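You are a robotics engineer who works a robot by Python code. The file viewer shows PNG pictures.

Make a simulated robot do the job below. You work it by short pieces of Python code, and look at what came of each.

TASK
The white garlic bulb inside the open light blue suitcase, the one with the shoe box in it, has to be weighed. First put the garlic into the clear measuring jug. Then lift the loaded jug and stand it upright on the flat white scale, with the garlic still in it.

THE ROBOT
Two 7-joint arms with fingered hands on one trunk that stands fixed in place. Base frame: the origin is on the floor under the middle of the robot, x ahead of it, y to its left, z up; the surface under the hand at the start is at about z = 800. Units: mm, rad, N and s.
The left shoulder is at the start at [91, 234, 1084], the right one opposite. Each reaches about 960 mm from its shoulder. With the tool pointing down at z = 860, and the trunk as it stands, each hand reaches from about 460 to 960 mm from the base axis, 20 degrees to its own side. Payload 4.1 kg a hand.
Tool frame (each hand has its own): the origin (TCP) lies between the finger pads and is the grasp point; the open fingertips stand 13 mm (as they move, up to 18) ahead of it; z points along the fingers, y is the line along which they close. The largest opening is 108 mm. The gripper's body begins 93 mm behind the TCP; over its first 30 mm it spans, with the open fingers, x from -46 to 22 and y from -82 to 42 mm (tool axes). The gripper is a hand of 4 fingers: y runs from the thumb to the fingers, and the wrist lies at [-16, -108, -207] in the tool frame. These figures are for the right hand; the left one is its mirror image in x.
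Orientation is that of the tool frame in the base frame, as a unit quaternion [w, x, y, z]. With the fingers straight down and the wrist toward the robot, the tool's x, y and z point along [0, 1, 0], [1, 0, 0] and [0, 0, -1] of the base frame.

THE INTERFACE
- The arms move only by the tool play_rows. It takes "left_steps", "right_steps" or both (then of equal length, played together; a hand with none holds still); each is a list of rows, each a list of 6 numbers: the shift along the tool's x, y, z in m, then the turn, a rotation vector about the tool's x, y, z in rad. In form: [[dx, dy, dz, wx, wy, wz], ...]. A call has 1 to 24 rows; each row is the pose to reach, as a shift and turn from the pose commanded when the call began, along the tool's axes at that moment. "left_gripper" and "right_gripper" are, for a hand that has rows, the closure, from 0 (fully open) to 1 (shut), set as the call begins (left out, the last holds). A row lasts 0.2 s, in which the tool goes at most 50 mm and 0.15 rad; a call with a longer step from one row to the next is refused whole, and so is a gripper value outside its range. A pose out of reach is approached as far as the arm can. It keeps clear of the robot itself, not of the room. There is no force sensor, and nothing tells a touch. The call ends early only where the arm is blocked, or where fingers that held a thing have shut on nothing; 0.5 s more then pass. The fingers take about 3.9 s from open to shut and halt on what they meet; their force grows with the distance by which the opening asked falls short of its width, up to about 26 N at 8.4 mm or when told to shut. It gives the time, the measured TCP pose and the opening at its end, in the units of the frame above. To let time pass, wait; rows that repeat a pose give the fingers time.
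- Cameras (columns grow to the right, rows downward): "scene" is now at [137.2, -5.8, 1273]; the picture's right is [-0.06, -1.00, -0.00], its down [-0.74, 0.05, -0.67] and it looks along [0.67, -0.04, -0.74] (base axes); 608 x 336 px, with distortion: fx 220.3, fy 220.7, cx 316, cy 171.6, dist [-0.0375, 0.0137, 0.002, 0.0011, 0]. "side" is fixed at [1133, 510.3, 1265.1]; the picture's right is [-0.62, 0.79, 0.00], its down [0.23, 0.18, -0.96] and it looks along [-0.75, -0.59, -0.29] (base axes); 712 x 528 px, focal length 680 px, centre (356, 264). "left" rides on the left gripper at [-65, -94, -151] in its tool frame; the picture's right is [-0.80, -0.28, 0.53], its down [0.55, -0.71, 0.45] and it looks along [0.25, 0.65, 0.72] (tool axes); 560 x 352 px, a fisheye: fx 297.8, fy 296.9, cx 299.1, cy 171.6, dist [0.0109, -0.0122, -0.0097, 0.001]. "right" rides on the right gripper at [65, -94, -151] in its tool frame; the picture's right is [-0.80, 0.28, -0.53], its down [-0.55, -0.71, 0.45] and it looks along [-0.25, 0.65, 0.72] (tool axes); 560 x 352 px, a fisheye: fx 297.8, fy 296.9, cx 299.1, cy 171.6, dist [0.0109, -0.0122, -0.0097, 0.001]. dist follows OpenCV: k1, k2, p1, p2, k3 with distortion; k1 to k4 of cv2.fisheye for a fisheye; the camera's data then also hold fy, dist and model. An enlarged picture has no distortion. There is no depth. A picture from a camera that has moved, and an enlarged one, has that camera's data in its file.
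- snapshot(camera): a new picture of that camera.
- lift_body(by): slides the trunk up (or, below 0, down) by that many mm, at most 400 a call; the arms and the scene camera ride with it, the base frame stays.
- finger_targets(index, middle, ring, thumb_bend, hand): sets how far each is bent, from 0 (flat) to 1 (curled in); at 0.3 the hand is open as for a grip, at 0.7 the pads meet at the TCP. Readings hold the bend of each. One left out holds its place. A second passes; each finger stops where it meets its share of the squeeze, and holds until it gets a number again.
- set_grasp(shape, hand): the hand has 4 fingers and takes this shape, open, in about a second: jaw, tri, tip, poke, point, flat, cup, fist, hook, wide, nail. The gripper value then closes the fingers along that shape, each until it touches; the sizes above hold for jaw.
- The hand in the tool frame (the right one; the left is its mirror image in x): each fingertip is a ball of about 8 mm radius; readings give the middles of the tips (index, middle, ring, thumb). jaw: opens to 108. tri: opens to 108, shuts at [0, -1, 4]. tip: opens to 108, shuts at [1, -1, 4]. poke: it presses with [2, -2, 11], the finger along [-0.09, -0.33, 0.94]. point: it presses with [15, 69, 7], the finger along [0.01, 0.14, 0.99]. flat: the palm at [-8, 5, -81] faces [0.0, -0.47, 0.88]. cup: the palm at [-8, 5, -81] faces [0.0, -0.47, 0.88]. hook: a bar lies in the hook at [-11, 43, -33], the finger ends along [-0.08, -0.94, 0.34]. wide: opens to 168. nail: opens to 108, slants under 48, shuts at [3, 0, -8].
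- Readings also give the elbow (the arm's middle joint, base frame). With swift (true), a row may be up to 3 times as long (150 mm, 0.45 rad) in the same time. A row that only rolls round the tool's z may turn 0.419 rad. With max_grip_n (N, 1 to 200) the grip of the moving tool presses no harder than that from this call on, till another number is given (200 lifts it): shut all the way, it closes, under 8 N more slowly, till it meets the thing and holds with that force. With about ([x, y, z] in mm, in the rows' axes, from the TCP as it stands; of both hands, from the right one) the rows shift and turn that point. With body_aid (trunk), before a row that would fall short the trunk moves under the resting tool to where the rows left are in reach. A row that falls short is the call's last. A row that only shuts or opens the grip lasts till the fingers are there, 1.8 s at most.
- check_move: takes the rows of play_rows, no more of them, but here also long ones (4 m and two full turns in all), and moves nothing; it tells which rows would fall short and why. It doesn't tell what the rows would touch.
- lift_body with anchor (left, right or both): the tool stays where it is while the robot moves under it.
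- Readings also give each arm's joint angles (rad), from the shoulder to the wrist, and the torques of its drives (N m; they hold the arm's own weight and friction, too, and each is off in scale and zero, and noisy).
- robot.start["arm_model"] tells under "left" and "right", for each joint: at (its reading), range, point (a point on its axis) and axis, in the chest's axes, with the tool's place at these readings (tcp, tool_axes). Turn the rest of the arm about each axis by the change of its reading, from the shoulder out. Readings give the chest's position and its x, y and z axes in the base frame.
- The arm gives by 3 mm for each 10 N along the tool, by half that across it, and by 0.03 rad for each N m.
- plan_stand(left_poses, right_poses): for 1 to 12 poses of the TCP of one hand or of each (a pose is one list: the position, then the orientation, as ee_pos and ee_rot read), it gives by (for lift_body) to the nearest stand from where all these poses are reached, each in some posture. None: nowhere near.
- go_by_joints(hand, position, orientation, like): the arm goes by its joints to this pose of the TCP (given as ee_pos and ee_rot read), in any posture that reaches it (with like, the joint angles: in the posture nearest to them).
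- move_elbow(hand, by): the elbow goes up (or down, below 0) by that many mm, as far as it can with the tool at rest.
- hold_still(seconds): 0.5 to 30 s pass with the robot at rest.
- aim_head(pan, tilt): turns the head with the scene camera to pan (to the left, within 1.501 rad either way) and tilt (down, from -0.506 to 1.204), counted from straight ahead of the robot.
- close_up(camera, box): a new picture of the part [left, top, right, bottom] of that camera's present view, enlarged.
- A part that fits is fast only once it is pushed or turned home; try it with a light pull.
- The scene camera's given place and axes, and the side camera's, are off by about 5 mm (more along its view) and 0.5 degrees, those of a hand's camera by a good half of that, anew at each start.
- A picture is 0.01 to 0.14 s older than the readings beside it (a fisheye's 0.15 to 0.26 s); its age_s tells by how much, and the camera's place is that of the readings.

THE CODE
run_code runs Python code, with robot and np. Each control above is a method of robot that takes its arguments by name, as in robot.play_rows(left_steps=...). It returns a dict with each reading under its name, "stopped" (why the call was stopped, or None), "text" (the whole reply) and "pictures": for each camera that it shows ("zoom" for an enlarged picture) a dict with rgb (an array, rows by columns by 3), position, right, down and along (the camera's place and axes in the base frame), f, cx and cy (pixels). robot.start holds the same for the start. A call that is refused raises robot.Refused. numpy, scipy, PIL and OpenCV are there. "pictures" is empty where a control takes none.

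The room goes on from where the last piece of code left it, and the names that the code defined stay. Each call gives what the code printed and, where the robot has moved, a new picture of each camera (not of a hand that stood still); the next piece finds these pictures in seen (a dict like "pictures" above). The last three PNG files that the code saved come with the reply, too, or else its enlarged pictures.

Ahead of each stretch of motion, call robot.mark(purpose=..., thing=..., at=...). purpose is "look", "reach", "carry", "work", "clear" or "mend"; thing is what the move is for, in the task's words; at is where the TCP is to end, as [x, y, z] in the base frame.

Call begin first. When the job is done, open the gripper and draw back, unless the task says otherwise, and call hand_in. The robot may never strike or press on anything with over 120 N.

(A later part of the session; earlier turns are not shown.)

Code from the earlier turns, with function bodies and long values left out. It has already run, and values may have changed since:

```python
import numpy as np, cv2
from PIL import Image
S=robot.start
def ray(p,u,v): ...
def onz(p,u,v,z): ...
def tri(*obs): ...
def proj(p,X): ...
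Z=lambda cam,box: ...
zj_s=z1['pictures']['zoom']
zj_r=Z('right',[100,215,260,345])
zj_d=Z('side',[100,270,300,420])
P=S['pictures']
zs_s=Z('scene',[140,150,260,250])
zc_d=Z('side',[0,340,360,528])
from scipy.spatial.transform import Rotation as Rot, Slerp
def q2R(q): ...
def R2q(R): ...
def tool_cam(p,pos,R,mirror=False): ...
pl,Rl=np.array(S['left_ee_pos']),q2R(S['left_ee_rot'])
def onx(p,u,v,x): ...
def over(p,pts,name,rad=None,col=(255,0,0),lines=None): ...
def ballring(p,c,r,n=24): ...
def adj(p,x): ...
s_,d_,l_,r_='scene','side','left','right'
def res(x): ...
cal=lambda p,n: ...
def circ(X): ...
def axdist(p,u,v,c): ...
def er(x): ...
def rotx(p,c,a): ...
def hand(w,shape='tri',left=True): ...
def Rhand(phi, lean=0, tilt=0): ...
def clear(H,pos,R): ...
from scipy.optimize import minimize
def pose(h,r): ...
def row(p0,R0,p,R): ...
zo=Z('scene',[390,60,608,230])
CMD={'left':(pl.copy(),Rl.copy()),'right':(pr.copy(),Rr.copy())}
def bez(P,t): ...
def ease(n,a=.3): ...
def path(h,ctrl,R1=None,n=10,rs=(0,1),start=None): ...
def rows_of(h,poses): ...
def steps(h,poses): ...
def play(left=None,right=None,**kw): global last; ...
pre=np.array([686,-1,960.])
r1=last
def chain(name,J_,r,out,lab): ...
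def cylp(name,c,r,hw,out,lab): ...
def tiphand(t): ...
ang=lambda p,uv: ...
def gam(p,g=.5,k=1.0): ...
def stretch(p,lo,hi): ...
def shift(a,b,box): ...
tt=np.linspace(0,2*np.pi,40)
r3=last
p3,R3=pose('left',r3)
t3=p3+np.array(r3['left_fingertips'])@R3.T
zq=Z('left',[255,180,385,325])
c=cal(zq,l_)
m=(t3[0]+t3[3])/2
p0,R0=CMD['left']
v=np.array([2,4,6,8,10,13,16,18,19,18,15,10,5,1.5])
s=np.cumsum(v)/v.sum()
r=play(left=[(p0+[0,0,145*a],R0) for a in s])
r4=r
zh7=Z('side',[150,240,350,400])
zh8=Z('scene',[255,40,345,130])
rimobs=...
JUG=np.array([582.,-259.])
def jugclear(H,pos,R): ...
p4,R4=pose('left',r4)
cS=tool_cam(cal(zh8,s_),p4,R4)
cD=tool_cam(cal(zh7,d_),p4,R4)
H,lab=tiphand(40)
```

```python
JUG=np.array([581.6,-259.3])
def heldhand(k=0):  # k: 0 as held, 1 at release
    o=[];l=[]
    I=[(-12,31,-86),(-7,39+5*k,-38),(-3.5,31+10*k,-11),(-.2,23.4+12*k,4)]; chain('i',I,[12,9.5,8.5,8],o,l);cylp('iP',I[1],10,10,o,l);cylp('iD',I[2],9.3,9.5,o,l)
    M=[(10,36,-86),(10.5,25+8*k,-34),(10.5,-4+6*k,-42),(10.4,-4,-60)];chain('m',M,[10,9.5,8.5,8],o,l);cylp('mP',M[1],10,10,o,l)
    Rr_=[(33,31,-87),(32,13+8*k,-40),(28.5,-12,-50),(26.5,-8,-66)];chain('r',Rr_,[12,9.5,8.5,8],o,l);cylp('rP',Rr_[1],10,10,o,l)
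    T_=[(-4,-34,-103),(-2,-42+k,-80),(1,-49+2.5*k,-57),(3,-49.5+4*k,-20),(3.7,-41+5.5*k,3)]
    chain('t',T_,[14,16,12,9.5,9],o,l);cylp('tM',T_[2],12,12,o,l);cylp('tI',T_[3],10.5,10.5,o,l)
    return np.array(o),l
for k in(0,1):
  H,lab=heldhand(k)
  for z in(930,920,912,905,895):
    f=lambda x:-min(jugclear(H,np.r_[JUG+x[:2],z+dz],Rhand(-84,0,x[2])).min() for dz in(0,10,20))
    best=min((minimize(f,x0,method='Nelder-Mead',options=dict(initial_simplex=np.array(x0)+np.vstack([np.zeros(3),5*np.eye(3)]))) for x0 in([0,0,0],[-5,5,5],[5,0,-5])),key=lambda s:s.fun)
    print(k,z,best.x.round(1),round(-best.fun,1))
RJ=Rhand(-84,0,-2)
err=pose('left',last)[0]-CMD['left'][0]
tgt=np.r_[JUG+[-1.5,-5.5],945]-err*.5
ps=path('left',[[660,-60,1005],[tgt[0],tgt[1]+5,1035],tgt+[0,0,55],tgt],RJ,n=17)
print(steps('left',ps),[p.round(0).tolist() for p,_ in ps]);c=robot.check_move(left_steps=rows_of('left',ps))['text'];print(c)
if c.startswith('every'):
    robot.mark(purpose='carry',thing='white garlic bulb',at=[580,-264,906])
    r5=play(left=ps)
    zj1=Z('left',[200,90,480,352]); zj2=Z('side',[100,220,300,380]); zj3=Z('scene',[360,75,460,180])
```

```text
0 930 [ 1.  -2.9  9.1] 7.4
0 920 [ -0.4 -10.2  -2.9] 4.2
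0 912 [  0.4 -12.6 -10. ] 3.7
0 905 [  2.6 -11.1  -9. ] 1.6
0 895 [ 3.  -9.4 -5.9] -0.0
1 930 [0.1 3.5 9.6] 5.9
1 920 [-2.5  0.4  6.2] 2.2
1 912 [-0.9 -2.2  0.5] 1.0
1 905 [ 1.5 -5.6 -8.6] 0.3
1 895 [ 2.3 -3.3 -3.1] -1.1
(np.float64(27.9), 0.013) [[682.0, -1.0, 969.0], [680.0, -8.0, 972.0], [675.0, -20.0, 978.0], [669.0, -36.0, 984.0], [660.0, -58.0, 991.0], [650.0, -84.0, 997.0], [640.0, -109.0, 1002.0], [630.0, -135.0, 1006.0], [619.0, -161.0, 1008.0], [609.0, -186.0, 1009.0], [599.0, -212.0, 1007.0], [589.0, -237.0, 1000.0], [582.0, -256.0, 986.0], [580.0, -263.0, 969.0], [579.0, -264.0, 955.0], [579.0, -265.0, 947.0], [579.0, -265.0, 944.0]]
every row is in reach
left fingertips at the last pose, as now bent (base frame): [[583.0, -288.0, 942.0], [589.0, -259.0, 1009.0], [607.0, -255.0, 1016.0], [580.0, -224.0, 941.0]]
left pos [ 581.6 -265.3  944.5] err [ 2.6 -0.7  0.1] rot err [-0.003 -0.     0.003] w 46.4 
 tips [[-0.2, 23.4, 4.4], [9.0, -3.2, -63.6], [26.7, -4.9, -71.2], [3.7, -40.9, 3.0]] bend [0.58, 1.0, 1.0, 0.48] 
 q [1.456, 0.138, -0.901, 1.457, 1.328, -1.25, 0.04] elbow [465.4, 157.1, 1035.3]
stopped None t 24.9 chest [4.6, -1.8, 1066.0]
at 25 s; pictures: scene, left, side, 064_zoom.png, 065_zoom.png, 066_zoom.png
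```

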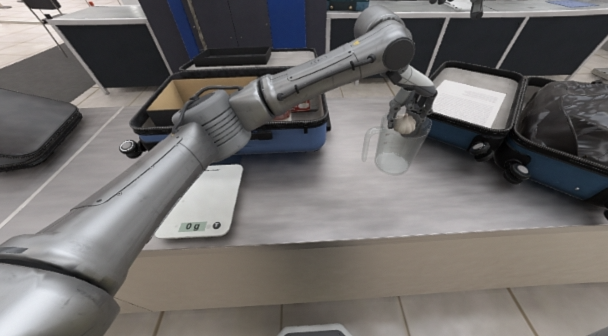

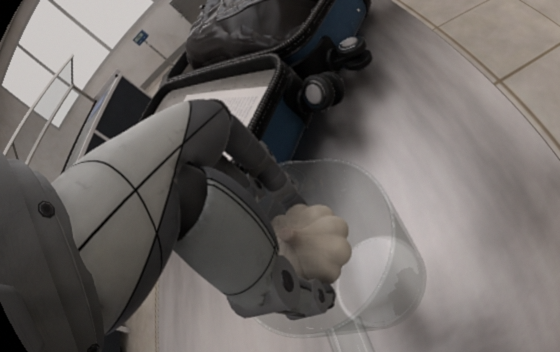

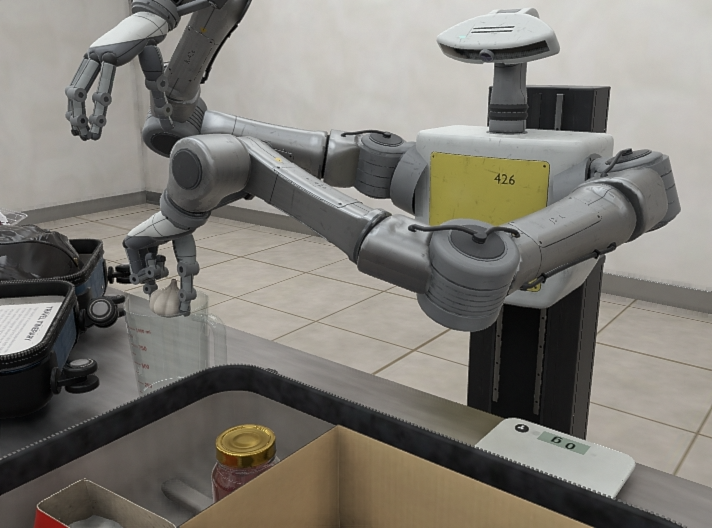

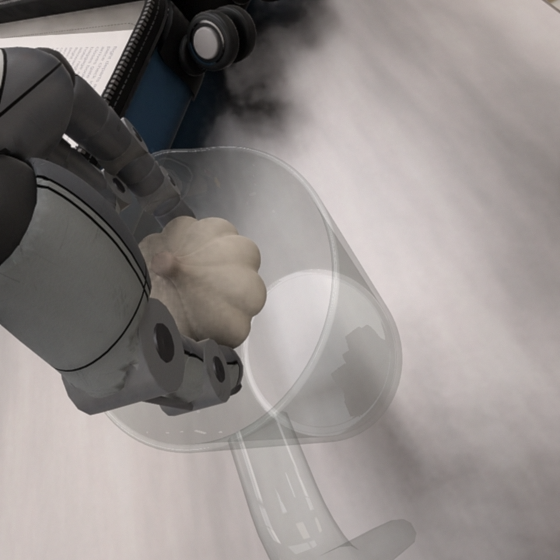

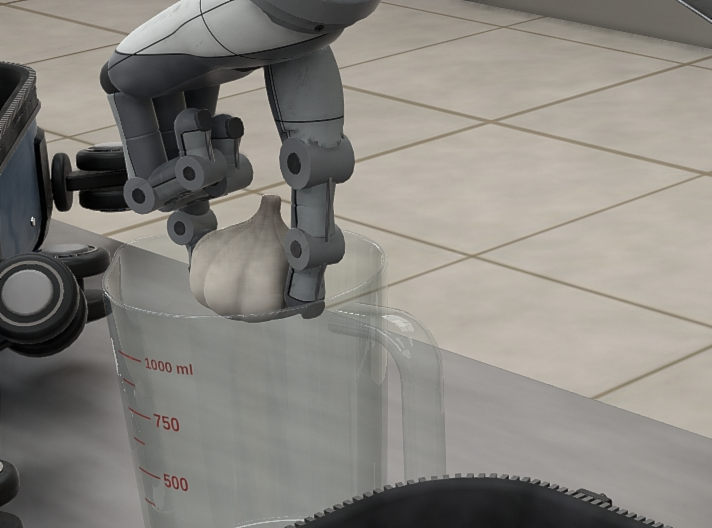

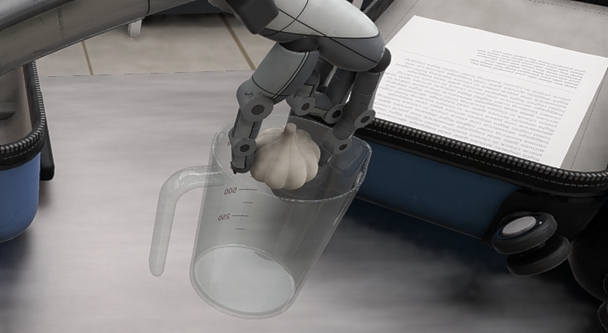

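```python
c=cal(zj1,l_)
for z in(943,944.5,946): print(z,circ([onz(c,*uv,z) for uv in[(105,413),(140,441),(185,452),(235,443),(285,410),(320,350),(338,280),(330,220)]]),[onz(c,*uv,z)[:2].round(0).tolist() for uv in[(300,176),(260,152),(220,146),(165,150)]])
p5,R5=pose('left',r5);t5=p5+np.array(r5['left_fingertips'])@R5.T
print(proj(cal(zj2,d_),t5).round(0),proj(cal(zj3,s_),t5).round(0),proj(c,t5).round(0))
print('bottom',circ([onz(c,*uv,801) for uv in[(402,350),(390,400),(350,437),(385,302)]]))
for k in(0,1):
    H,lab=heldhand(k)
    for dy in(0,-1.5):
      for z in(910,905,900):
        cl=jugclear(H,np.r_[p5[0],p5[1]+dy,z],R5);print(k,dy,z,{f:round(float(min(x for x,l in zip(cl,lab) if l[0]==f)),1) for f in 'imrt'})
```

```text
943 (array([ 582.5, -260.5]), np.float64(60.5)) [[525.0, -279.0], [536.0, -299.0], [552.0, -314.0], [581.0, -330.0]]
944.5 (array([ 581.7, -259.7]), np.float64(59.9)) [[525.0, -278.0], [536.0, -298.0], [552.0, -312.0], [580.0, -329.0]]
946 (array([ 580.9, -258.8]), np.float64(59.3)) [[525.0, -277.0], [536.0, -297.0], [551.0, -311.0], [579.0, -327.0]]
[[203. 262.]
 [221. 131.]
 [191. 124.]
 [302. 294.]] [[321. 154.]
 [308.  76.]
 [298.  55.]
 [243. 161.]] [[176. 223.]
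 [ 57. 228.]
 [ -3. 254.]
 [215. 368.]]
bottom (array([ 582.8, -261.6]), np.float64(52.3))
0 0 910 {'i': 1.8, 'm': 12.7, 'r': 8.1, 't': -0.5}
0 0 905 {'i': 0.8, 'm': 12.3, 'r': 7.5, 't': -0.9}
0 0 900 {'i': 0.3, 'm': 11.9, 'r': 7.1, 't': -1.3}
0 -1.5 910 {'i': 0.4, 'm': 11.4, 'r': 7.4, 't': 1.0}
0 -1.5 905 {'i': -0.0, 'm': 11.1, 'r': 6.8, 't': 0.6}
0 -1.5 900 {'i': -1.1, 'm': 10.7, 'r': 6.4, 't': 0.2}
1 0 910 {'i': -2.1, 'm': 5.5, 'r': 3.6, 't': 3.4}
1 0 905 {'i': -3.3, 'm': 5.1, 'r': 3.0, 't': 3.0}
1 0 900 {'i': -4.4, 'm': 4.7, 'r': 2.3, 't': 2.6}
1 -1.5 910 {'i': -3.6, 'm': 4.2, 'r': 2.9, 't': 4.9}
1 -1.5 905 {'i': -4.8, 'm': 3.8, 'r': 2.2, 't': 4.5}
1 -1.5 900 {'i': -5.9, 'm': 3.4, 'r': 1.4, 't': 4.1}
at 25 s; pictures: none, as the robot has not moved
```

```python
p0,R0=CMD['left']
r=play(left=path('left',[p0+[0,-2,-10],p0+[0,-2,-41]],n=6))
if not r['stopped']:
    p0,R0=CMD['left']
    robot.mark(purpose='clear',thing='white garlic bulb',at=[581,-264,904])
    r=play(left=path('left',[p0+[0,3,0]],n=4),left_gripper=0.45)
zj4=Z('left',[200,90,480,352]); zj5=Z('side',[100,240,300,400]); zj6=Z('scene',[360,75,460,180])
```

```text
left pos [ 580.3 -266.8  904.9] err [ 1.3 -0.2  1.5] rot err [-0.001  0.002  0.003] w 46.4 
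 tips [[-0.2, 23.4, 4.4], [9.0, -3.2, -63.6], [26.7, -4.9, -71.2], [3.7, -40.9, 3.0]] bend [0.58, 1.0, 1.0, 0.48] 
 q [1.398, 0.12, -0.941, 1.454, 1.281, -1.206, 0.024] elbow [461.7, 160.9, 1012.1]
stopped None t 26.6 chest [4.6, -1.8, 1066.0]
left pos [ 581.5 -264.6  903.9] err [ 2.5 -1.   0.5] rot err [-0.001 -0.002  0.001] w 61.6 
 tips [[-0.2, 36.6, 4.1], [9.3, -3.9, -51.2], [27.4, -7.0, -60.9], [3.9, -38.1, 2.9]] bend [0.48, 0.93, 0.95, 0.45] 
 q [1.393, 0.129, -0.941, 1.468, 1.279, -1.208, 0.028] elbow [462.0, 163.5, 1010.6]
stopped None t 28.5 chest [4.5, -1.7, 1066.0]
at 28 s; pictures: scene, left, side, 070_zoom.png, 071_zoom.png, 072_zoom.png
```

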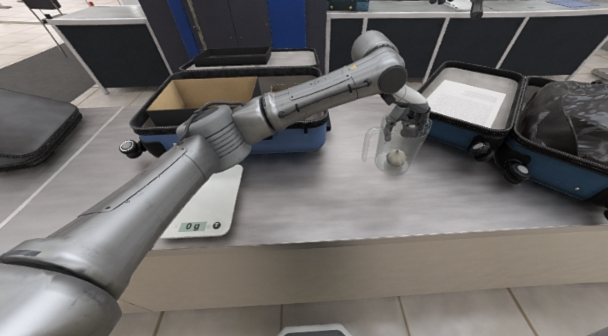

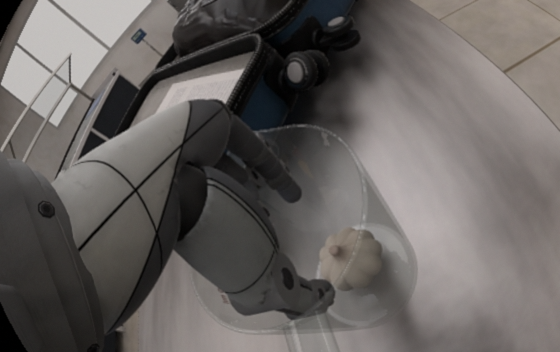

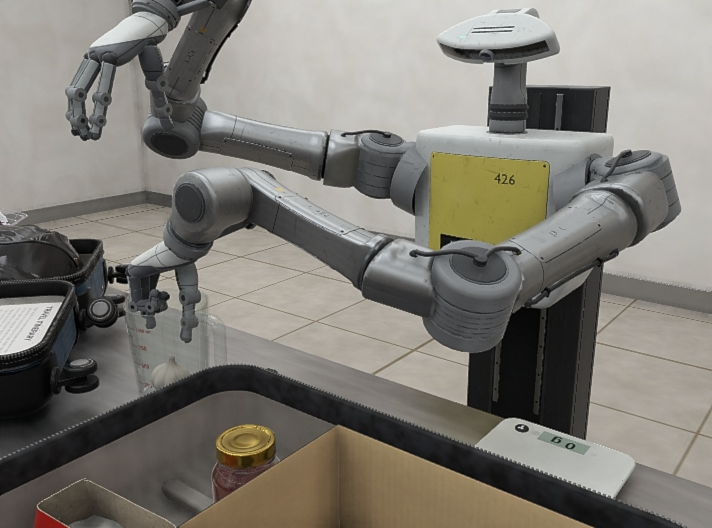

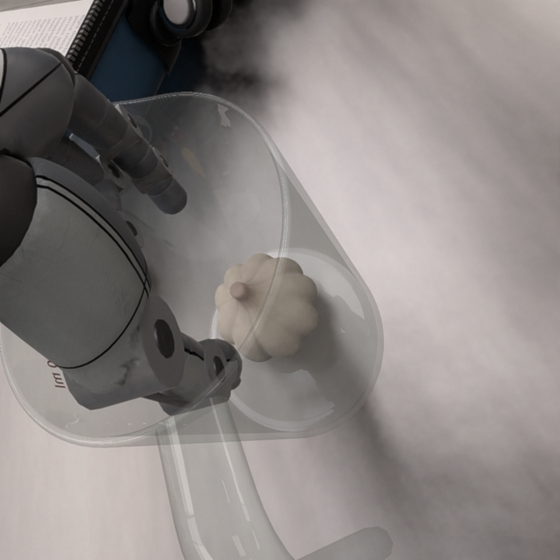

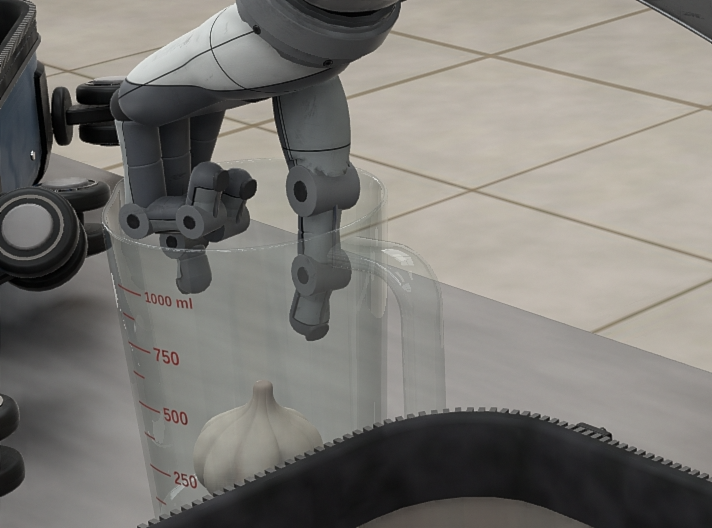

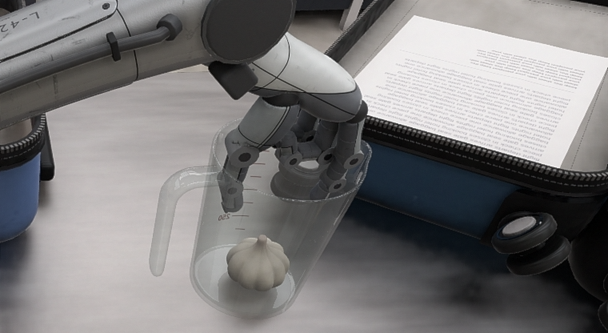

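```python
W=np.array([679.1,-335.5])
print([axdist(cal(zc_d,d_),*uv,W) for uv in[(124,212),(193,208),(197,240)]],[axdist(cal(zj_s,s_),*uv,W) for uv in[(314,112),(370,122),(303,135)]])
print('wheel2',tri((cal(zj6,s_),519,227),(cal(zj1,l_),204,44)),tri((cal(zo,s_),299,169),(cal(zc_d,d_),228,70)),'wheel3',tri((cal(zo,s_),388,214),(cal(zc_d,d_),197,94)),tri((cal(zo,s_),388,214),(cal(zj1,l_),204,44)))
print('spout profile',[axdist(cal(zj6,s_),*uv,JUG) for uv in[(371,150),(364,178),(352,202),(335,232),(297,295)]])
print('handle',[onz(cal(zj_r,r_),*uv,930).round(0) for uv in[(240,185),(228,228),(160,162),(150,215)]])
for uv in [(255,55),(452,47),(402,283),(147,294)]: print('scale corner',onz(cal(zs_s,s_),*uv,819.5).round(0))
def Rside(alpha,pitch):
    a,p=np.radians([alpha,pitch]); z=np.array([np.cos(a)*np.cos(p),np.sin(a)*np.cos(p),-np.sin(p)]); y=np.array([np.sin(a),-np.cos(a),0]); return np.stack([np.cross(y,z),y,z],1)
for al,pi in((35,10),(45,10),(55,10),(45,0),(45,20)):
    R=Rside(al,pi); g=np.r_[JUG,888]+R[:,2]*6
    rows=rows_of('right',[(g-R[:,2]*95+[0,0,15],R),(g,R),(g+[0,0,60],R),(np.array([470,0,950.]),Rside(75,pi)),(np.array([485,258,950.]),Rside(90,pi)),(np.array([485,258,908.]),Rside(90,pi)),(np.array([485,150,920.]),Rside(90,pi))])
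    print(al,pi,robot.check_move(right_steps=rows)['text'])
```

```text
[(25.6, 859), (20.0, 853), (20.2, 828)] [(23.5, 857), (21.6, 862), (25.8, 832)]
wheel2 (array([ 560.4, -480.7,  873.7]), [1.5, 1.5]) (array([ 540.1, -457.4,  895.7]), [1.8, 1.8]) wheel3 (array([ 497.3, -588.4,  837.1]), [4.0, 4.0]) (array([ 613.1, -767. ,  690.4]), [16.1, 16.1])
spout profile [(55.8, 969), (59.7, 945), (59.2, 921), (57.2, 888), (50.4, 806)]
handle [array([ 585., -202.,  930.]), array([ 567., -209.,  930.]), array([ 579., -166.,  930.]), array([ 558., -177.,  930.])]
scale corner [589. 345. 820.]
scale corner [587. 176. 820.]
scale corner [366. 174. 820.]
scale corner [369. 342. 820.]
35 10 right hand would fall short: row 1, 2, 3, 4, 5, 6, 7 (row 1: joint 4 at its end (1 is at the shoulder); short by 149.0 mm and 0.855 rad; another posture of the arm reaches the last pose; with body_aid the robot looks for a place from which the rows are in reach)
right fingertips at the last pose, as now bent (base frame): [[545.0, 155.0, 930.0], [546.0, 151.0, 911.0], [546.0, 144.0, 894.0], [423.0, 150.0, 914.0]]
45 10 right hand would fall short: row 4, 5, 6, 7 (row 4: joint 4, 7 at its end (1 is at the shoulder); short by 107.0 mm and 0.209 rad; another posture of the arm reaches the last pose; with body_aid the robot looks for a place from which the rows are in reach)
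right fingertips at the last pose, as now bent (base frame): [[545.0, 155.0, 930.0], [546.0, 151.0, 911.0], [546.0, 144.0, 894.0], [423.0, 150.0, 914.0]]
55 10 right hand would fall short: row 4, 5, 6, 7 (row 4: joint 4, 7 at its end (1 is at the shoulder); short by 60.0 mm and 0.087 rad; another posture of the arm reaches the last pose; with body_aid the robot looks for a place from which the rows are in reach)
right fingertips at the last pose, as now bent (base frame): [[545.0, 155.0, 930.0], [546.0, 151.0, 911.0], [546.0, 144.0, 894.0], [423.0, 150.0, 914.0]]
45 0 right hand would fall short: row 5, 6 (row 5: the arm would meet the other arm; short by 71.0 mm and 0.087 rad; another posture of the arm reaches the last pose; with body_aid the robot looks for a place from which the rows are in reach)
right fingertips at the last pose, as now bent (base frame): [[545.0, 153.0, 931.0], [546.0, 153.0, 912.0], [546.0, 149.0, 894.0], [423.0, 151.0, 914.0]]
45 20 right hand would fall short: row 4, 5, 6, 7 (row 4: joint 4, 7 at its end (1 is at the shoulder); short by 206.0 mm and 0.401 rad; another posture of the arm reaches the last pose; with body_aid the robot looks for a place from which the rows are in reach)
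right fingertips at the last pose, as now bent (base frame): [[545.0, 156.0, 929.0], [546.0, 150.0, 911.0], [546.0, 140.0, 895.0], [423.0, 149.0, 914.0]]
at 28 s; pictures: scene, side
```

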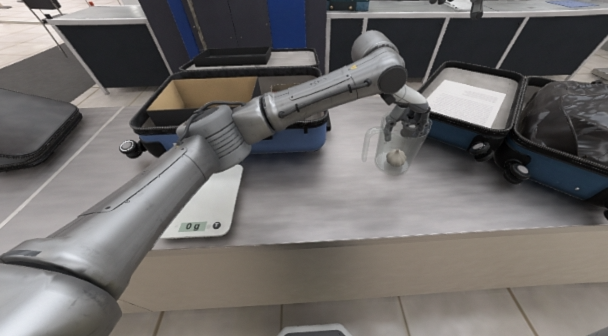

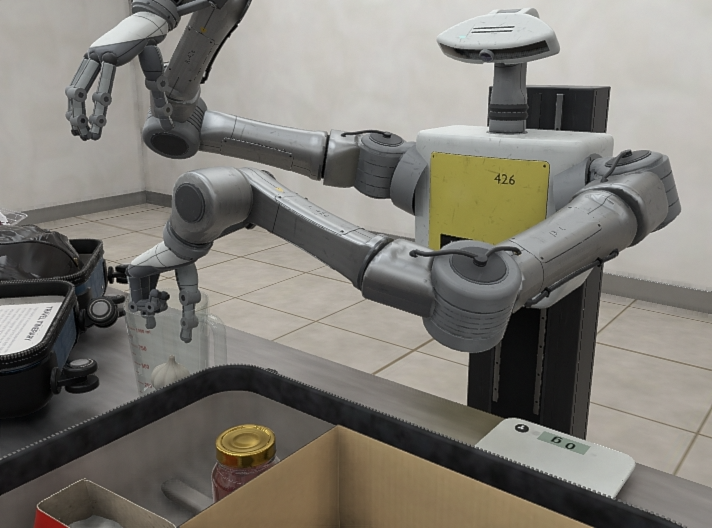

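```python
AM={h:{k:np.array(v) for k,v in S['arm_model'][h].items()} for h in('left','right')}
CP=np.array(last['chest position']);CA=np.array(last['chest axes']).T
def rod(a,t):
    K=np.array([[0,-a[2],a[1]],[a[2],0,-a[0]],[-a[1],a[0],0]]);return np.eye(3)+np.sin(t)*K+(1-np.cos(t))*K@K
def fk(h,q,dz=0):
    m=AM[h];R=CA.copy();t=CP+[0,0,dz];P_=[];A=[]
    for i in range(7):
        a=m['axis'][i]/np.linalg.norm(m['axis'][i]);p=m['point'][i];P_.append(R@p+t);A.append(R@a)
        Ri=rod(a,q[i]-m['at'][i]);t=t+R@(p-Ri@p);R=R@Ri
    return R@m['tcp']+t,R@m['tool_axes'].T,np.array(P_),np.array(A)
def ik(h,q,p,R,dz=0,it=8):
    q=np.array(q,float)
    for _ in range(it):
        p_,R_,P_,A=fk(h,q,dz);e=np.r_[(p-p_)/1000,Rot.from_matrix(R@R_.T).as_rotvec()]
        if np.abs(e).max()<1e-4: break
        Jm=np.vstack([np.cross(A,(p_-P_)/1000).T,A.T]);q=q+Jm.T@np.linalg.solve(Jm@Jm.T+1e-5*np.eye(6),e)
    return q
print(fk('left',last['left_joint angles'])[0],last['left_ee_pos'])
# test of the minimum-norm model on the left arm's first move
q=np.array(S['left_joint angles'])
for p,R in path('left',[[686,-1,1060],pre],Rhand(-85,3,0),n=15,start=(pl,Rl)): q=ik('left',q,p,R)
print(q.round(2),r1['left_joint angles'])
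def sim(al,pi,al2,dz,xm=500,verbose=False):
    R=Rside(al,pi);R2=Rside(al2,pi); g=np.r_[JUG,888]+R[:,2]*6; f=np.array([485,258,908.])+R2[:,2]*6
    q=np.array(last['right_joint angles']);st=(CMD['right'][0]+[0,0,dz],CMD['right'][1]);Q=[];out=[]
    for ctrl,Rn in(([g-R[:,2]*95+[0,0,15]],R),([g],R),([g+[0,0,60]],R),([[xm,-200,950],[xm,50,950],f+[0,0,40]],R2),([f],R2),([f-R2[:,2]*110+[0,0,20]],R2)):
        ps=path('right',ctrl,Rn,n=12,start=st);st=ps[-1]
        for p,R_ in ps: q=ik('right',q,p,R_,dz);Q.append(q)
        if verbose: print('   ',q.round(2),'elbow',fk('right',q,dz)[2][3].round(0),'wrist',fk('right',q,dz)[2][5].round(0))
    Q=np.array(Q);rg=AM['right']['range'];return np.minimum(Q.min(0)-rg[:,0],rg[:,1]-Q.max(0)).round(2)
for dz in(0,120):
  for al,pi,al2 in((45,0,90),(45,10,90),(55,0,90),(55,10,90),(55,5,105),(55,5,120)):
    print(dz,al,pi,al2,sim(al,pi,al2,dz,verbose=(al2==105)))
```

```text
[ 576.40240309 -264.11848097  906.83850922] [581.5, -264.6, 903.9]
[ 1.26  0.51 -0.62  1.52  1.48 -1.51 -0.38] [1.3, 0.572, -0.707, 1.553, 1.552, -1.429, -0.354]
0 45 0 90 [ 0.9   0.17  1.7  -0.03  1.44  0.14  1.18]
0 45 10 90 [ 0.95  0.3   1.62 -0.08  1.44  0.14  1.09]
0 55 0 90 [ 0.92  0.1   1.74 -0.04  1.44  0.14  1.35]
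0 55 10 90 [ 0.96  0.23  1.66 -0.08  1.44  0.14  1.25]
    [-0.22  0.63  0.13  2.41  0.65 -0.6   1.62] elbow [  18. -468.  761.] wrist [ 323. -440.  913.]
    [-0.03  0.41 -0.05  2.32  0.41 -0.7   1.6 ] elbow [  88. -391.  713.] wrist [ 377. -362.  889.]
    [ 0.06  0.45 -0.01  2.41  0.41 -0.86  1.7 ] elbow [ 126. -407.  724.] wrist [ 377. -362.  949.]
    [ 0.51 -0.06 -0.79  2.02  0.41 -0.83  1.55] elbow [ 270. -179.  740.] wrist [432.  35. 949.]
    [ 0.45 -0.03 -0.82  1.97  0.42 -0.74  1.5 ] elbow [ 253. -191.  729.] wrist [433.  35. 909.]
    [ 0.5   0.22 -0.69  2.15  0.65 -0.77  1.52] elbow [ 282. -288.  745.] wrist [461. -71. 939.]
0 55 5 105 [ 0.94  0.34  1.74 -0.05  1.44  0.14  1.3 ]
0 55 5 120 [ 0.94  0.52  1.73 -0.03  1.44  0.14  1.3 ]
120 45 0 90 [0.8  0.2  1.72 0.03 1.45 0.14 1.27]
120 45 10 90 [0.82 0.25 1.66 0.01 1.45 0.14 1.2 ]
120 55 0 90 [0.84 0.11 1.78 0.1  1.44 0.14 1.44]
120 55 10 90 [0.86 0.16 1.73 0.08 1.44 0.14 1.39]
    [-0.31  0.61 -0.05  2.19  0.66 -0.26  1.45] elbow [ -17. -456.  880.] wrist [ 323. -440.  913.]
    [-0.14  0.37 -0.14  2.09  0.49 -0.37  1.4 ] elbow [  42. -375.  827.] wrist [ 377. -362.  889.]
    [-0.1   0.37 -0.08  2.22  0.45 -0.55  1.48] elbow [  60. -376.  827.] wrist [ 377. -362.  949.]
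    [ 0.33 -0.03 -0.83  1.86  0.53 -0.6   1.28] elbow [ 212. -196.  830.] wrist [433.  35. 949.]
    [ 0.32 -0.   -0.86  1.79  0.58 -0.49  1.22] elbow [ 207. -207.  827.] wrist [433.  35. 909.]
    [ 0.36  0.26 -0.78  1.99  0.77 -0.52  1.26] elbow [ 234. -308.  843.] wrist [461. -71. 939.]
120 55 5 105 [0.85 0.37 1.7  0.09 1.44 0.14 1.42]
120 55 5 120 [0.85 0.59 1.55 0.09 1.21 0.14 1.42]
at 28 s; pictures: none, as the robot has not moved
```

```python
print(sim(48,5,98,200,verbose=True))
print('table edge',[onz(cal(P['scene'],s_),*uv,799).round(0) for uv in[(100,251),(300,242),(500,229)]])
robot.mark(purpose='clear',thing='clear measuring jug',at=[581,-264,1104])
zb4=last['chest position'][2]
r=robot.lift_body(by=200);last=r;print(r['text'])
```

```text
[-0.34  0.44 -0.13  2.02  0.34 -0.1   1.56] elbow [ -36. -396.  930.] wrist [ 303. -407.  913.]
    [-0.18  0.24 -0.18  1.88  0.25 -0.16  1.48] elbow [  27. -327.  894.] wrist [ 366. -337.  889.]
    [-0.17  0.25 -0.14  2.04  0.21 -0.33  1.53] elbow [  32. -329.  894.] wrist [ 366. -337.  949.]
    [ 0.22 -0.04 -0.9   1.7   0.32 -0.36  1.36] elbow [ 172. -197.  897.] wrist [406.  43. 949.]
    [ 0.22 -0.02 -0.93  1.6   0.36 -0.24  1.33] elbow [ 172. -203.  897.] wrist [406.  43. 909.]
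    [ 0.25  0.26 -0.9   1.86  0.46 -0.28  1.42] elbow [ 187. -310.  906.] wrist [421. -65. 939.]
[0.81 0.37 1.63 0.06 1.45 0.14 1.33]
table edge [array([357., 466., 799.]), array([352.,  18., 799.]), array([ 352., -454.,  799.])]
time_s: 31.5
left_ee_pos: [582.1, -263.9, 1103.2]
left_ee_rot: [0.018, 0.998, 0.052, 0.0]
left_grip_width: 61.3
left_shape: tip
left_bend: [0.48, 0.93, 0.95, 0.45]
left_fingertips: [[-0.2, 36.6, 4.1], [9.3, -3.9, -51.2], [27.4, -7.0, -60.9], [3.9, -38.1, 2.9]]
left_joint angles: [1.396, 0.134, -0.946, 1.471, 1.286, -1.206, 0.031]
left_joint torques: [26.1, 3.37, 9.74, 3.94, -0.82, 0.39, 0.22]
left_elbow: [463.4, 162.4, 1212.1]
right_ee_pos: [599.1, -281.7, 1388.3]
right_ee_rot: [-0.002, 0.707, 0.707, -0.001]
right_grip_width: 108.0
right_shape: jaw
right_bend: [0.3, 0.3, 0.3, 0.3]
right_fingertips: [[8.5, 61.1, 4.2], [-10.1, 61.9, 4.0], [-27.7, 62.2, 0.5], [-6.8, -60.5, 2.6]]
right_joint angles: [1.459, 1.19, -0.541, 1.972, 1.429, -1.897, 1.009]
right_joint torques: [22.19, 3.54, 5.85, -2.33, -1.75, 0.48, 0.23]
right_elbow: [347.2, -509.0, 1366.9]
trunk travel left (down, up): [-773.0, 167.0]
chest position: [6.6, -3.1, 1264.9]
chest axes: [[1.0, 0.0, -0.0048], [0.0, 1.0, 0.0021], [0.0048, -0.0021, 1.0]]
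head pan, tilt: [-0.063, 0.826]
at 32 s; pictures: scene, right, left, side
```

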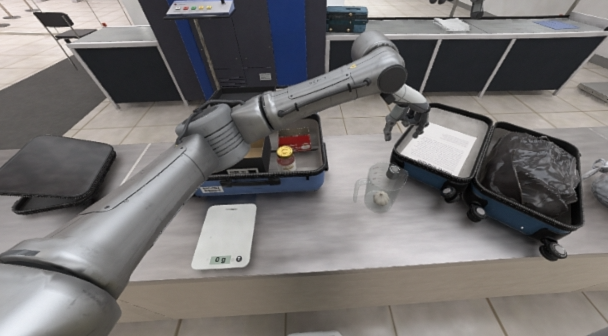

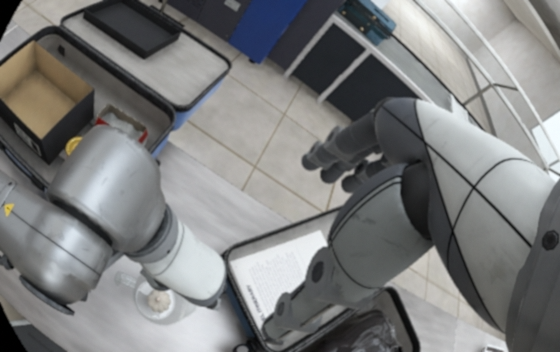

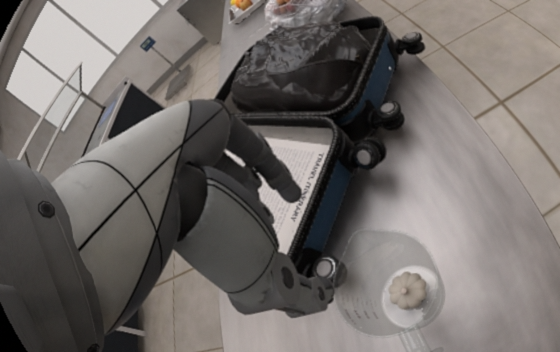

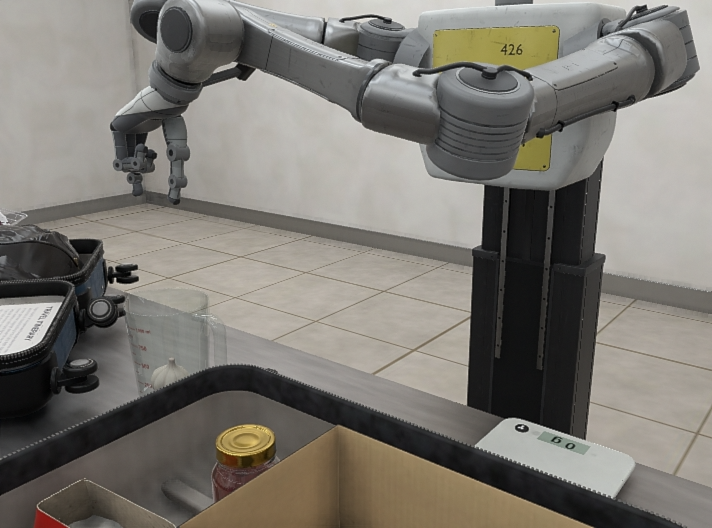

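```python
CP=np.array(last['chest position']);CA=np.array(last['chest axes']).T
CMD['left']=pose('left',last);CMD['right']=pose('right',last)
RS=Rside(48,5); gj=np.r_[JUG,893]+RS[:,2]*6
prej=gj-RS[:,2]*90+[0,0,18]
pL=path('left',[[600,0,1130],[620,330,1200]],Rhand(-45,0,0),n=22)
pR=path('right',[[530,-340,1200],prej+[-25,-28,70],prej],RS,n=22,rs=(0,.9))
print(steps('left',pL),steps('right',pR))
q=np.array(last['right_joint angles'])
for i,(p,R) in enumerate(pR):
    q=ik('right',q,p,R)
    if i%3==0: print(p.round(0),q.round(2),fk('right',q)[2][[3,5]].round(0).tolist())
c=robot.check_move(left_steps=rows_of('left',pL),right_steps=rows_of('right',pR))['text'];print(c)
if c.startswith('every'):
    robot.mark(purpose='reach',thing='clear measuring jug',at=gj.round(0).tolist())
    r=robot.set_grasp(shape='wide',hand='right');print(r['right_fingertips'],r['right_bend'])
    r6=play(left=pL,right=pR,right_gripper=0.13)
    zk1=Z('right',[60,60,420,352]); zk2=Z('side',[60,220,340,420]); zk3=Z('scene',[335,150,465,270])
```

```text
(np.float64(39.1), 0.044) (np.float64(31.6), 0.117)
[ 598. -282. 1386.] [ 1.45  1.19 -0.54  1.97  1.42 -1.88  1.01] [[348.0, -513.0, 1363.0], [490.0, -300.0, 1593.0]]
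[ 587. -292. 1353.] [ 1.27  1.28 -0.44  2.1   1.42 -1.76  1.12] [[316.0, -545.0, 1334.0], [468.0, -327.0, 1552.0]]
[ 564. -310. 1280.] [ 0.77  1.45 -0.19  2.33  1.33 -1.38  1.34] [[221.0, -600.0, 1282.0], [422.0, -379.0, 1452.0]]
[ 542. -325. 1189.] [ 0.1   1.31  0.12  2.48  0.96 -1.06  1.55] [[125.0, -611.0, 1173.0], [371.0, -420.0, 1318.0]]
[ 525. -335. 1096.] [-0.19  0.88  0.1   2.47  0.61 -0.84  1.54] [[40.0, -538.0, 1022.0], [329.0, -438.0, 1173.0]]
[ 517. -336. 1002.] [-0.33  0.51  0.02  2.3   0.51 -0.47  1.44] [[-28.0, -425.0, 941.0], [303.0, -427.0, 1025.0]]
[ 521. -328.  938.] [-0.35  0.4  -0.05  2.14  0.54 -0.24  1.36] [[-39.0, -385.0, 925.0], [301.0, -409.0, 940.0]]
[ 526. -321.  918.] [-0.34  0.39 -0.08  2.08  0.54 -0.19  1.33] [[-34.0, -380.0, 922.0], [306.0, -403.0, 920.0]]
every row is in reach
left fingertips at the last pose, as now bent (base frame): [[643.0, 304.0, 1198.0], [620.0, 339.0, 1253.0], [631.0, 354.0, 1262.0], [593.0, 359.0, 1199.0]]
right fingertips at the last pose, as now bent (base frame): [[573.0, -357.0, 929.0], [573.0, -359.0, 910.0], [569.0, -363.0, 893.0], [481.0, -278.0, 913.0]]
[[8.1, 90.4, -17.4], [-10.4, 89.5, -15.8], [-28.2, 90.0, -20.7], [-10.5, -90.2, -15.8]] [0.13, 0.16, 0.12, 0.0]
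left pos [ 616.   331.1 1202.6] err [-4.   1.1  2.6] rot err [-0.002 -0.001 -0.   ] w 61.3 
 tips [[-0.2, 36.6, 4.1], [9.3, -3.9, -51.2], [27.4, -7.0, -60.9], [3.9, -38.1, 2.9]] bend [0.48, 0.93, 0.95, 0.45] 
 q [0.901, 1.286, -0.384, 1.948, 1.642, -1.382, 0.042] elbow [278.8, 568.1, 1258.7]
right pos [ 525.2 -319.3  919.4] err [-0.4  2.2  1.1] rot err [ 0.002 -0.001 -0.004] w 145.4 
 tips [[8.4, 79.9, -8.7], [-10.7, 81.3, -8.3], [-27.7, 80.8, -11.4], [-10.2, -80.8, -7.2]] bend [0.2, 0.2, 0.18, 0.06] 
 q [-0.346, 0.421, -0.11, 2.061, 0.422, -0.147, 1.466] elbow [-37.1, -387.3, 927.6]
stopped None t 38.0 chest [3.2, 1.3, 1265.8]
at 38 s; pictures: scene, right, left, side, 085_zoom.png, 086_zoom.png, 087_zoom.png
```

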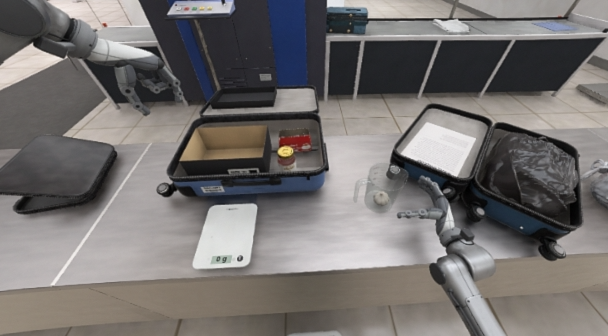

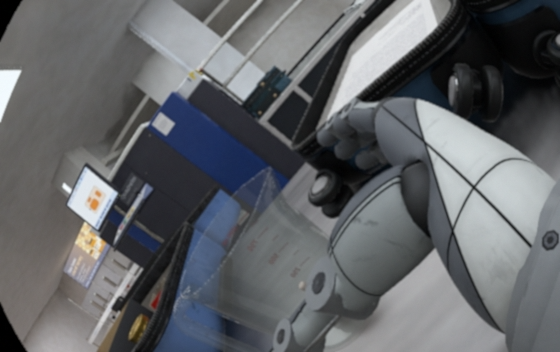

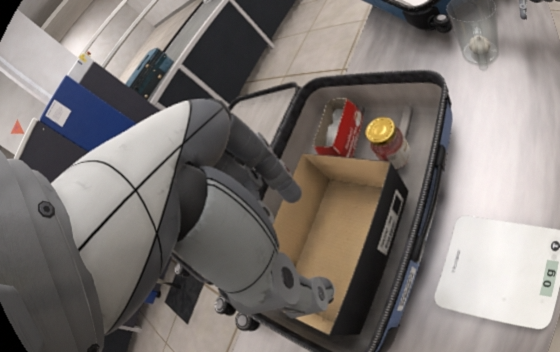

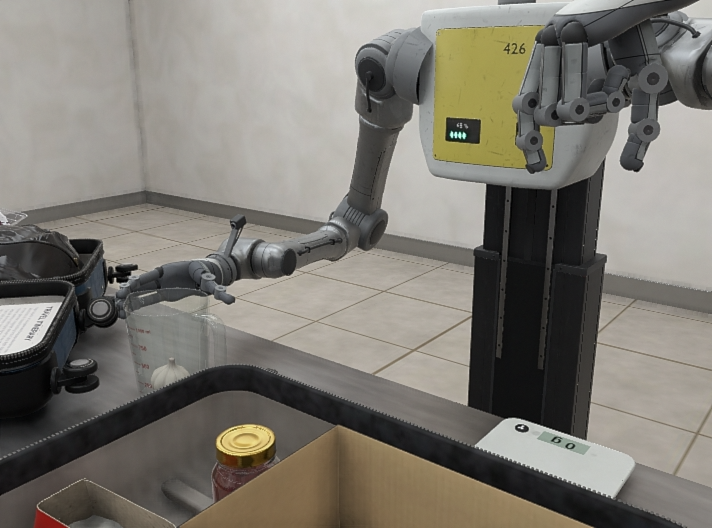

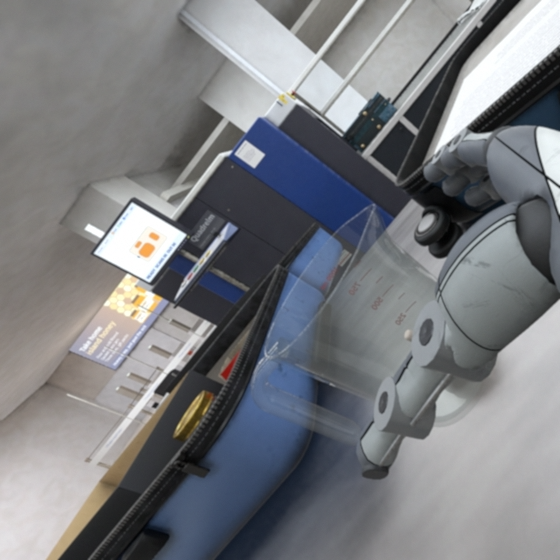

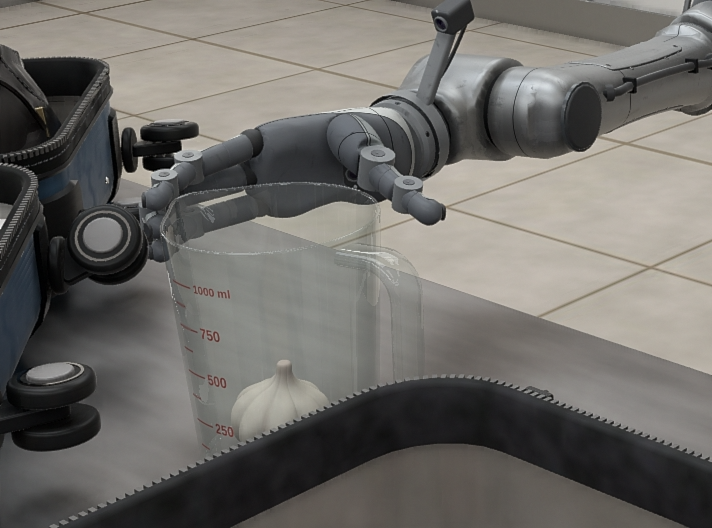

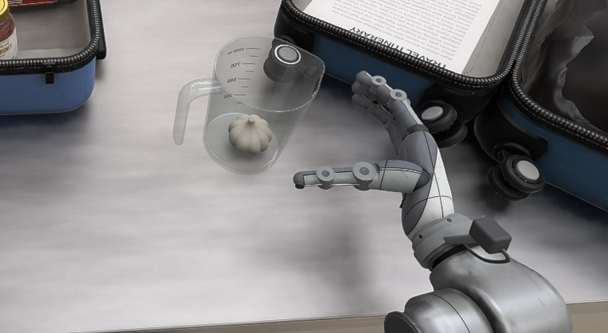

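```python
p6,R6=pose('right',r6);cS=tool_cam(cal(zk3,s_),p6,R6);cD=tool_cam(cal(zk2,d_),p6,R6);cH=tool_cam(cal(zk1,r_),p6,R6)
T=np.array(r6['right_fingertips']);print(proj(cS,T).round(0),proj(cD,T).round(0))
print('iP',tri((cS,399,94),(cD,188,155)),'iD',tri((cS,379,80),(cD,164,175)),'tM',tri((cS,365,172),(cD,377,153),(cH,426,332)),'tI',tri((cS,325,174),(cD,408,181),(cH,383,402)))
print('rim',circ([onz(cal(zk3,s_),*uv,944.5) for uv in[(214,68),(225,45),(255,35),(285,39),(228,97),(260,111),(295,109)]]),circ([onz(cal(zk2,d_),*uv,944.5) for uv in[(159,233),(190,249),(240,253),(310,246),(379,208),(350,187),(300,181)]]))
print('wheel',tri((cal(zk3,s_),288,53),(cal(zk2,d_),50,372),(cal(zk1,r_),427,220)))
print('spout',tri((cal(zk3,s_),324,68),(cal(zk1,r_),373,204)))
o=[];l=[]
chain('i',[(12,31,-86),(9,55,-43),(8.5,69,-23),T[0]],[12,10,9.5,8],o,l);chain('m',[(-10,36,-86),(-10,74,-53),(-10,82,-25),T[1]],[12,10,9.5,8],o,l);chain('r',[(-32,31,-87),(-36,72,-57),(-32,81,-29),T[2]],[12,12,11,8],o,l)
chain('t',[(5,-32,-103),(1,-43,-81),(-3,-53,-60),(-8,-69,-28),T[3]],[15,16,12,10.5,9],o,l)
chain('p',[(-10,25,-100),(-10,-10,-108),(-10,-40,-124)],[16,16,16],o,l)
HW=np.array(o);LW=l
def sidecl(pos,R):
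    X=pos+HW[:,:3]@R.T;r=HW[:,3];d=np.linalg.norm(X[:,:2]-JUG,axis=1)-(49+10*(X[:,2]-799)/145.5)-r
    a=np.linalg.norm(X[:,:2]-W,axis=1)-26;b=X[:,2]-864;w=np.where(b>0,np.hypot(np.maximum(a,0),b),a)-r
    return {f:round(float(min(x for x,l in zip(d,LW) if l[0]==f)),1) for f in 'imrtp'},round(float(w.min()),1)
for dep in(0,4,8,12):
    for lat in(0,3): print(dep,lat,sidecl(np.r_[JUG,893]+RS[:,2]*dep+RS[:,1]*lat,RS))
```

```text
[[363.  76.]
 [359.  86.]
 [358.  96.]
 [302. 177.]] [[155. 198.]
 [156. 227.]
 [161. 250.]
 [426. 212.]]
iP (array([ 17.6,  64.6, -51.8]), [0.6, 0.6]) iD (array([ 15.4,  76.1, -26.5]), [0.5, 0.5]) tM (array([ 10.9, -51.4, -57.7]), [2.7, 0.8, 2.2]) tI (array([  3.2, -70.8, -25.9]), [2.7, 0.9, 1.8])
rim (array([ 579.8, -257.8]), np.float64(60.5)) (array([ 582.7, -261.5]), np.float64(60.2))
wheel (array([ 681.8, -338.5,  864. ]), [2.6, 1.7, 4.3])
spout (array([ 582.1, -329.6,  947. ]), [4.2, 4.2])
0 0 ({'i': 2.9, 'm': 19.0, 'r': 20.3, 't': 8.8, 'p': 32.2}, 14.3)
0 3 ({'i': 5.3, 'm': 22.0, 'r': 23.3, 't': 6.2, 'p': 32.9}, 11.7)
4 0 ({'i': 0.6, 'm': 18.7, 'r': 19.8, 't': 7.0, 'p': 28.3}, 12.5)
4 3 ({'i': 3.1, 'm': 21.7, 'r': 22.8, 't': 4.3, 'p': 29.0}, 9.8)
8 0 ({'i': -1.6, 'm': 17.8, 'r': 18.8, 't': 5.2, 'p': 24.5}, 11.1)
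8 3 ({'i': 1.0, 'm': 19.9, 'r': 20.6, 't': 2.6, 'p': 25.1}, 8.3)
12 0 ({'i': -3.6, 'm': 14.9, 'r': 15.7, 't': 3.3, 'p': 20.7}, 10.0)
12 3 ({'i': -0.9, 'm': 17.0, 'r': 17.3, 't': 0.6, 'p': 21.2}, 7.1)
at 38 s; pictures: none, as the robot has not moved
```

```python
o=[];l=[]
chain('i',[(12,31,-86),(9,63,-51),(8.5,75,-26),T[0]],[12,10,9.5,8],o,l)
HW[:len(o)]=o
gj=np.r_[JUG,892]+RS[:,2]*12-RS[:,1]*0.5
print(sidecl(gj,RS))
err=np.array([-.3,1.5,.8])
ps=path('right',[gj-err-RS[:,2]*40+[0,0,3],gj-err],n=9)
print([sidecl(p+err,R) for p,R in ps[2:]])
robot.mark(purpose='reach',thing='clear measuring jug',at=gj.round(0).tolist())
r=play(right=ps)
if not r['stopped']:
    r7=play(right=[CMD['right']],right_gripper=1.0,max_grip_n=20)
zk4=Z('side',[60,240,340,440]); zk5=Z('scene',[345,150,435,240])
```

```text
({'i': 5.4, 'm': 14.6, 'r': 15.4, 't': 3.8, 'p': 20.6}, 10.4)
[({'i': 37.9, 'm': 41.1, 'r': 44.8, 't': 40.4, 'p': 88.1}, 60.6), ({'i': 29.5, 'm': 32.7, 'r': 36.0, 't': 31.9, 'p': 73.9}, 46.9), ({'i': 22.7, 'm': 25.8, 'r': 28.5, 't': 24.1, 'p': 59.5}, 34.1), ({'i': 17.9, 'm': 20.9, 'r': 22.9, 't': 15.5, 'p': 45.0}, 22.7), ({'i': 12.1, 'm': 18.5, 'r': 19.7, 't': 9.0, 'p': 31.5}, 14.5), ({'i': 7.3, 'm': 16.7, 'r': 17.6, 't': 5.1, 'p': 23.4}, 11.2), ({'i': 5.4, 'm': 14.6, 'r': 15.4, 't': 3.8, 'p': 20.6}, 10.4)]
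right pos [ 587.7 -248.8  892. ] err [-1.8  2.8  1.8] rot err [ 0.002 -0.001 -0.004] w 145.4 
 tips [[8.4, 79.9, -8.7], [-10.7, 81.3, -8.3], [-27.7, 80.8, -11.4], [-10.2, -80.8, -7.2]] bend [0.2, 0.2, 0.18, 0.06] 
 q [-0.183, 0.223, -0.155, 1.913, 0.332, -0.195, 1.379] elbow [27.5, -321.4, 895.6]
stopped None t 40.1 chest [4.4, 1.2, 1266.6]
right pos [ 587.6 -248.7  892.3] err [-1.9  2.9  2.1] rot err [ 0.002  0.001 -0.005] w 116.8 
 tips [[9.8, 66.1, -1.0], [-9.0, 57.7, 4.2], [-27.3, 58.7, 0.4], [-8.2, -63.3, -0.2]] bend [0.3, 0.33, 0.33, 0.37] 
 q [-0.183, 0.222, -0.155, 1.913, 0.332, -0.194, 1.379] elbow [30.2, -316.3, 891.7]
stopped None t 42.4 chest [4.3, 1.3, 1266.6]
at 42 s; pictures: scene, right, side, 091_zoom.png, 092_zoom.png
```

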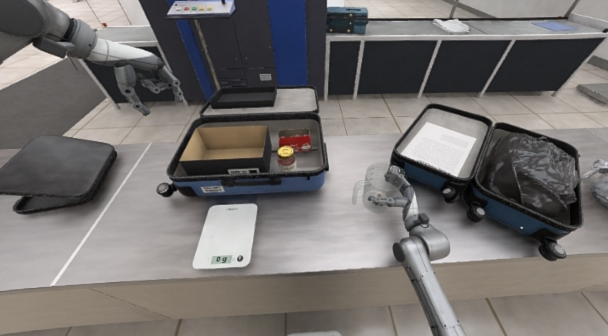

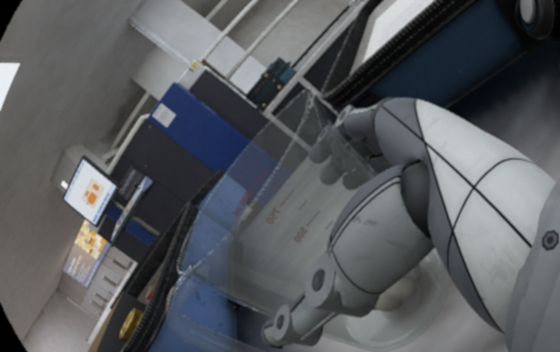

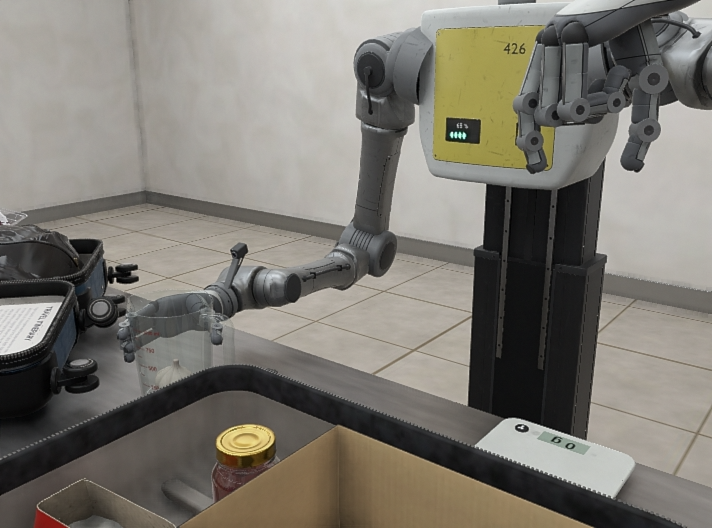

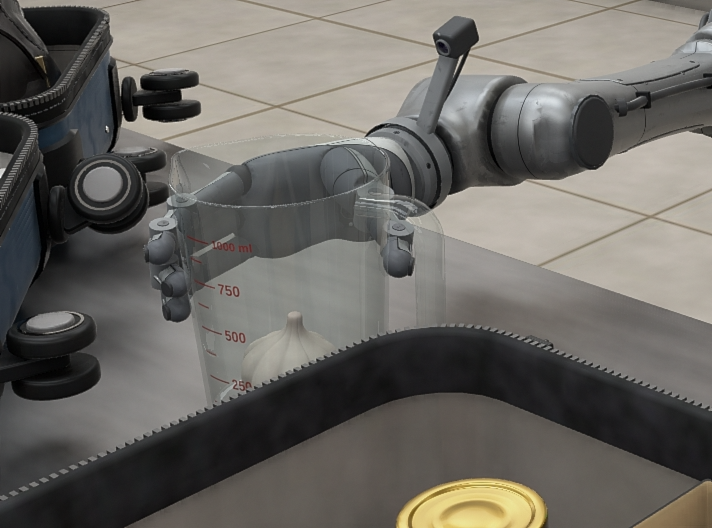

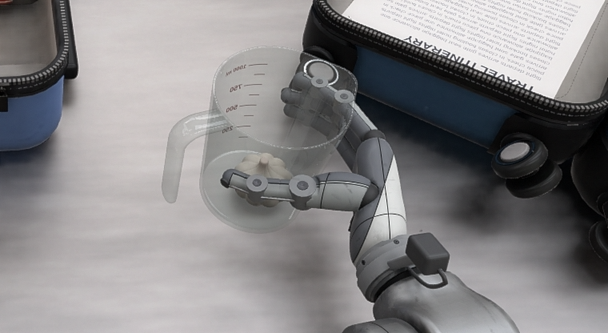

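```python
robot.mark(purpose='carry',thing='clear measuring jug',at=[488,268,912])
p0,R0=CMD['right']
r8=play(right=path('right',[p0+[0,0,35],p0+[-8,4,58]],n=7))
zk6=Z('side',[60,210,340,410]); zk7=Z('scene',[345,150,435,240]); zs_l=Z('left',[425,205,560,340]); 
```

```text
right pos [ 580.5 -246.   950.2] err [-1.   1.6  2. ] rot err [ 0.002 -0.001 -0.004] w 116.5 
 tips [[9.5, 67.9, -0.9], [-10.6, 58.2, 4.8], [-27.4, 57.5, -0.2], [-6.8, -62.0, 0.1]] bend [0.28, 0.33, 0.33, 0.37] 
 q [-0.187, 0.197, -0.12, 2.082, 0.284, -0.37, 1.419] elbow [27.6, -309.3, 893.2]
stopped None t 44.3 chest [4.4, 1.2, 1266.6]
at 44 s; pictures: scene, right, side, 095_zoom.png, 096_zoom.png, 097_zoom.png
```

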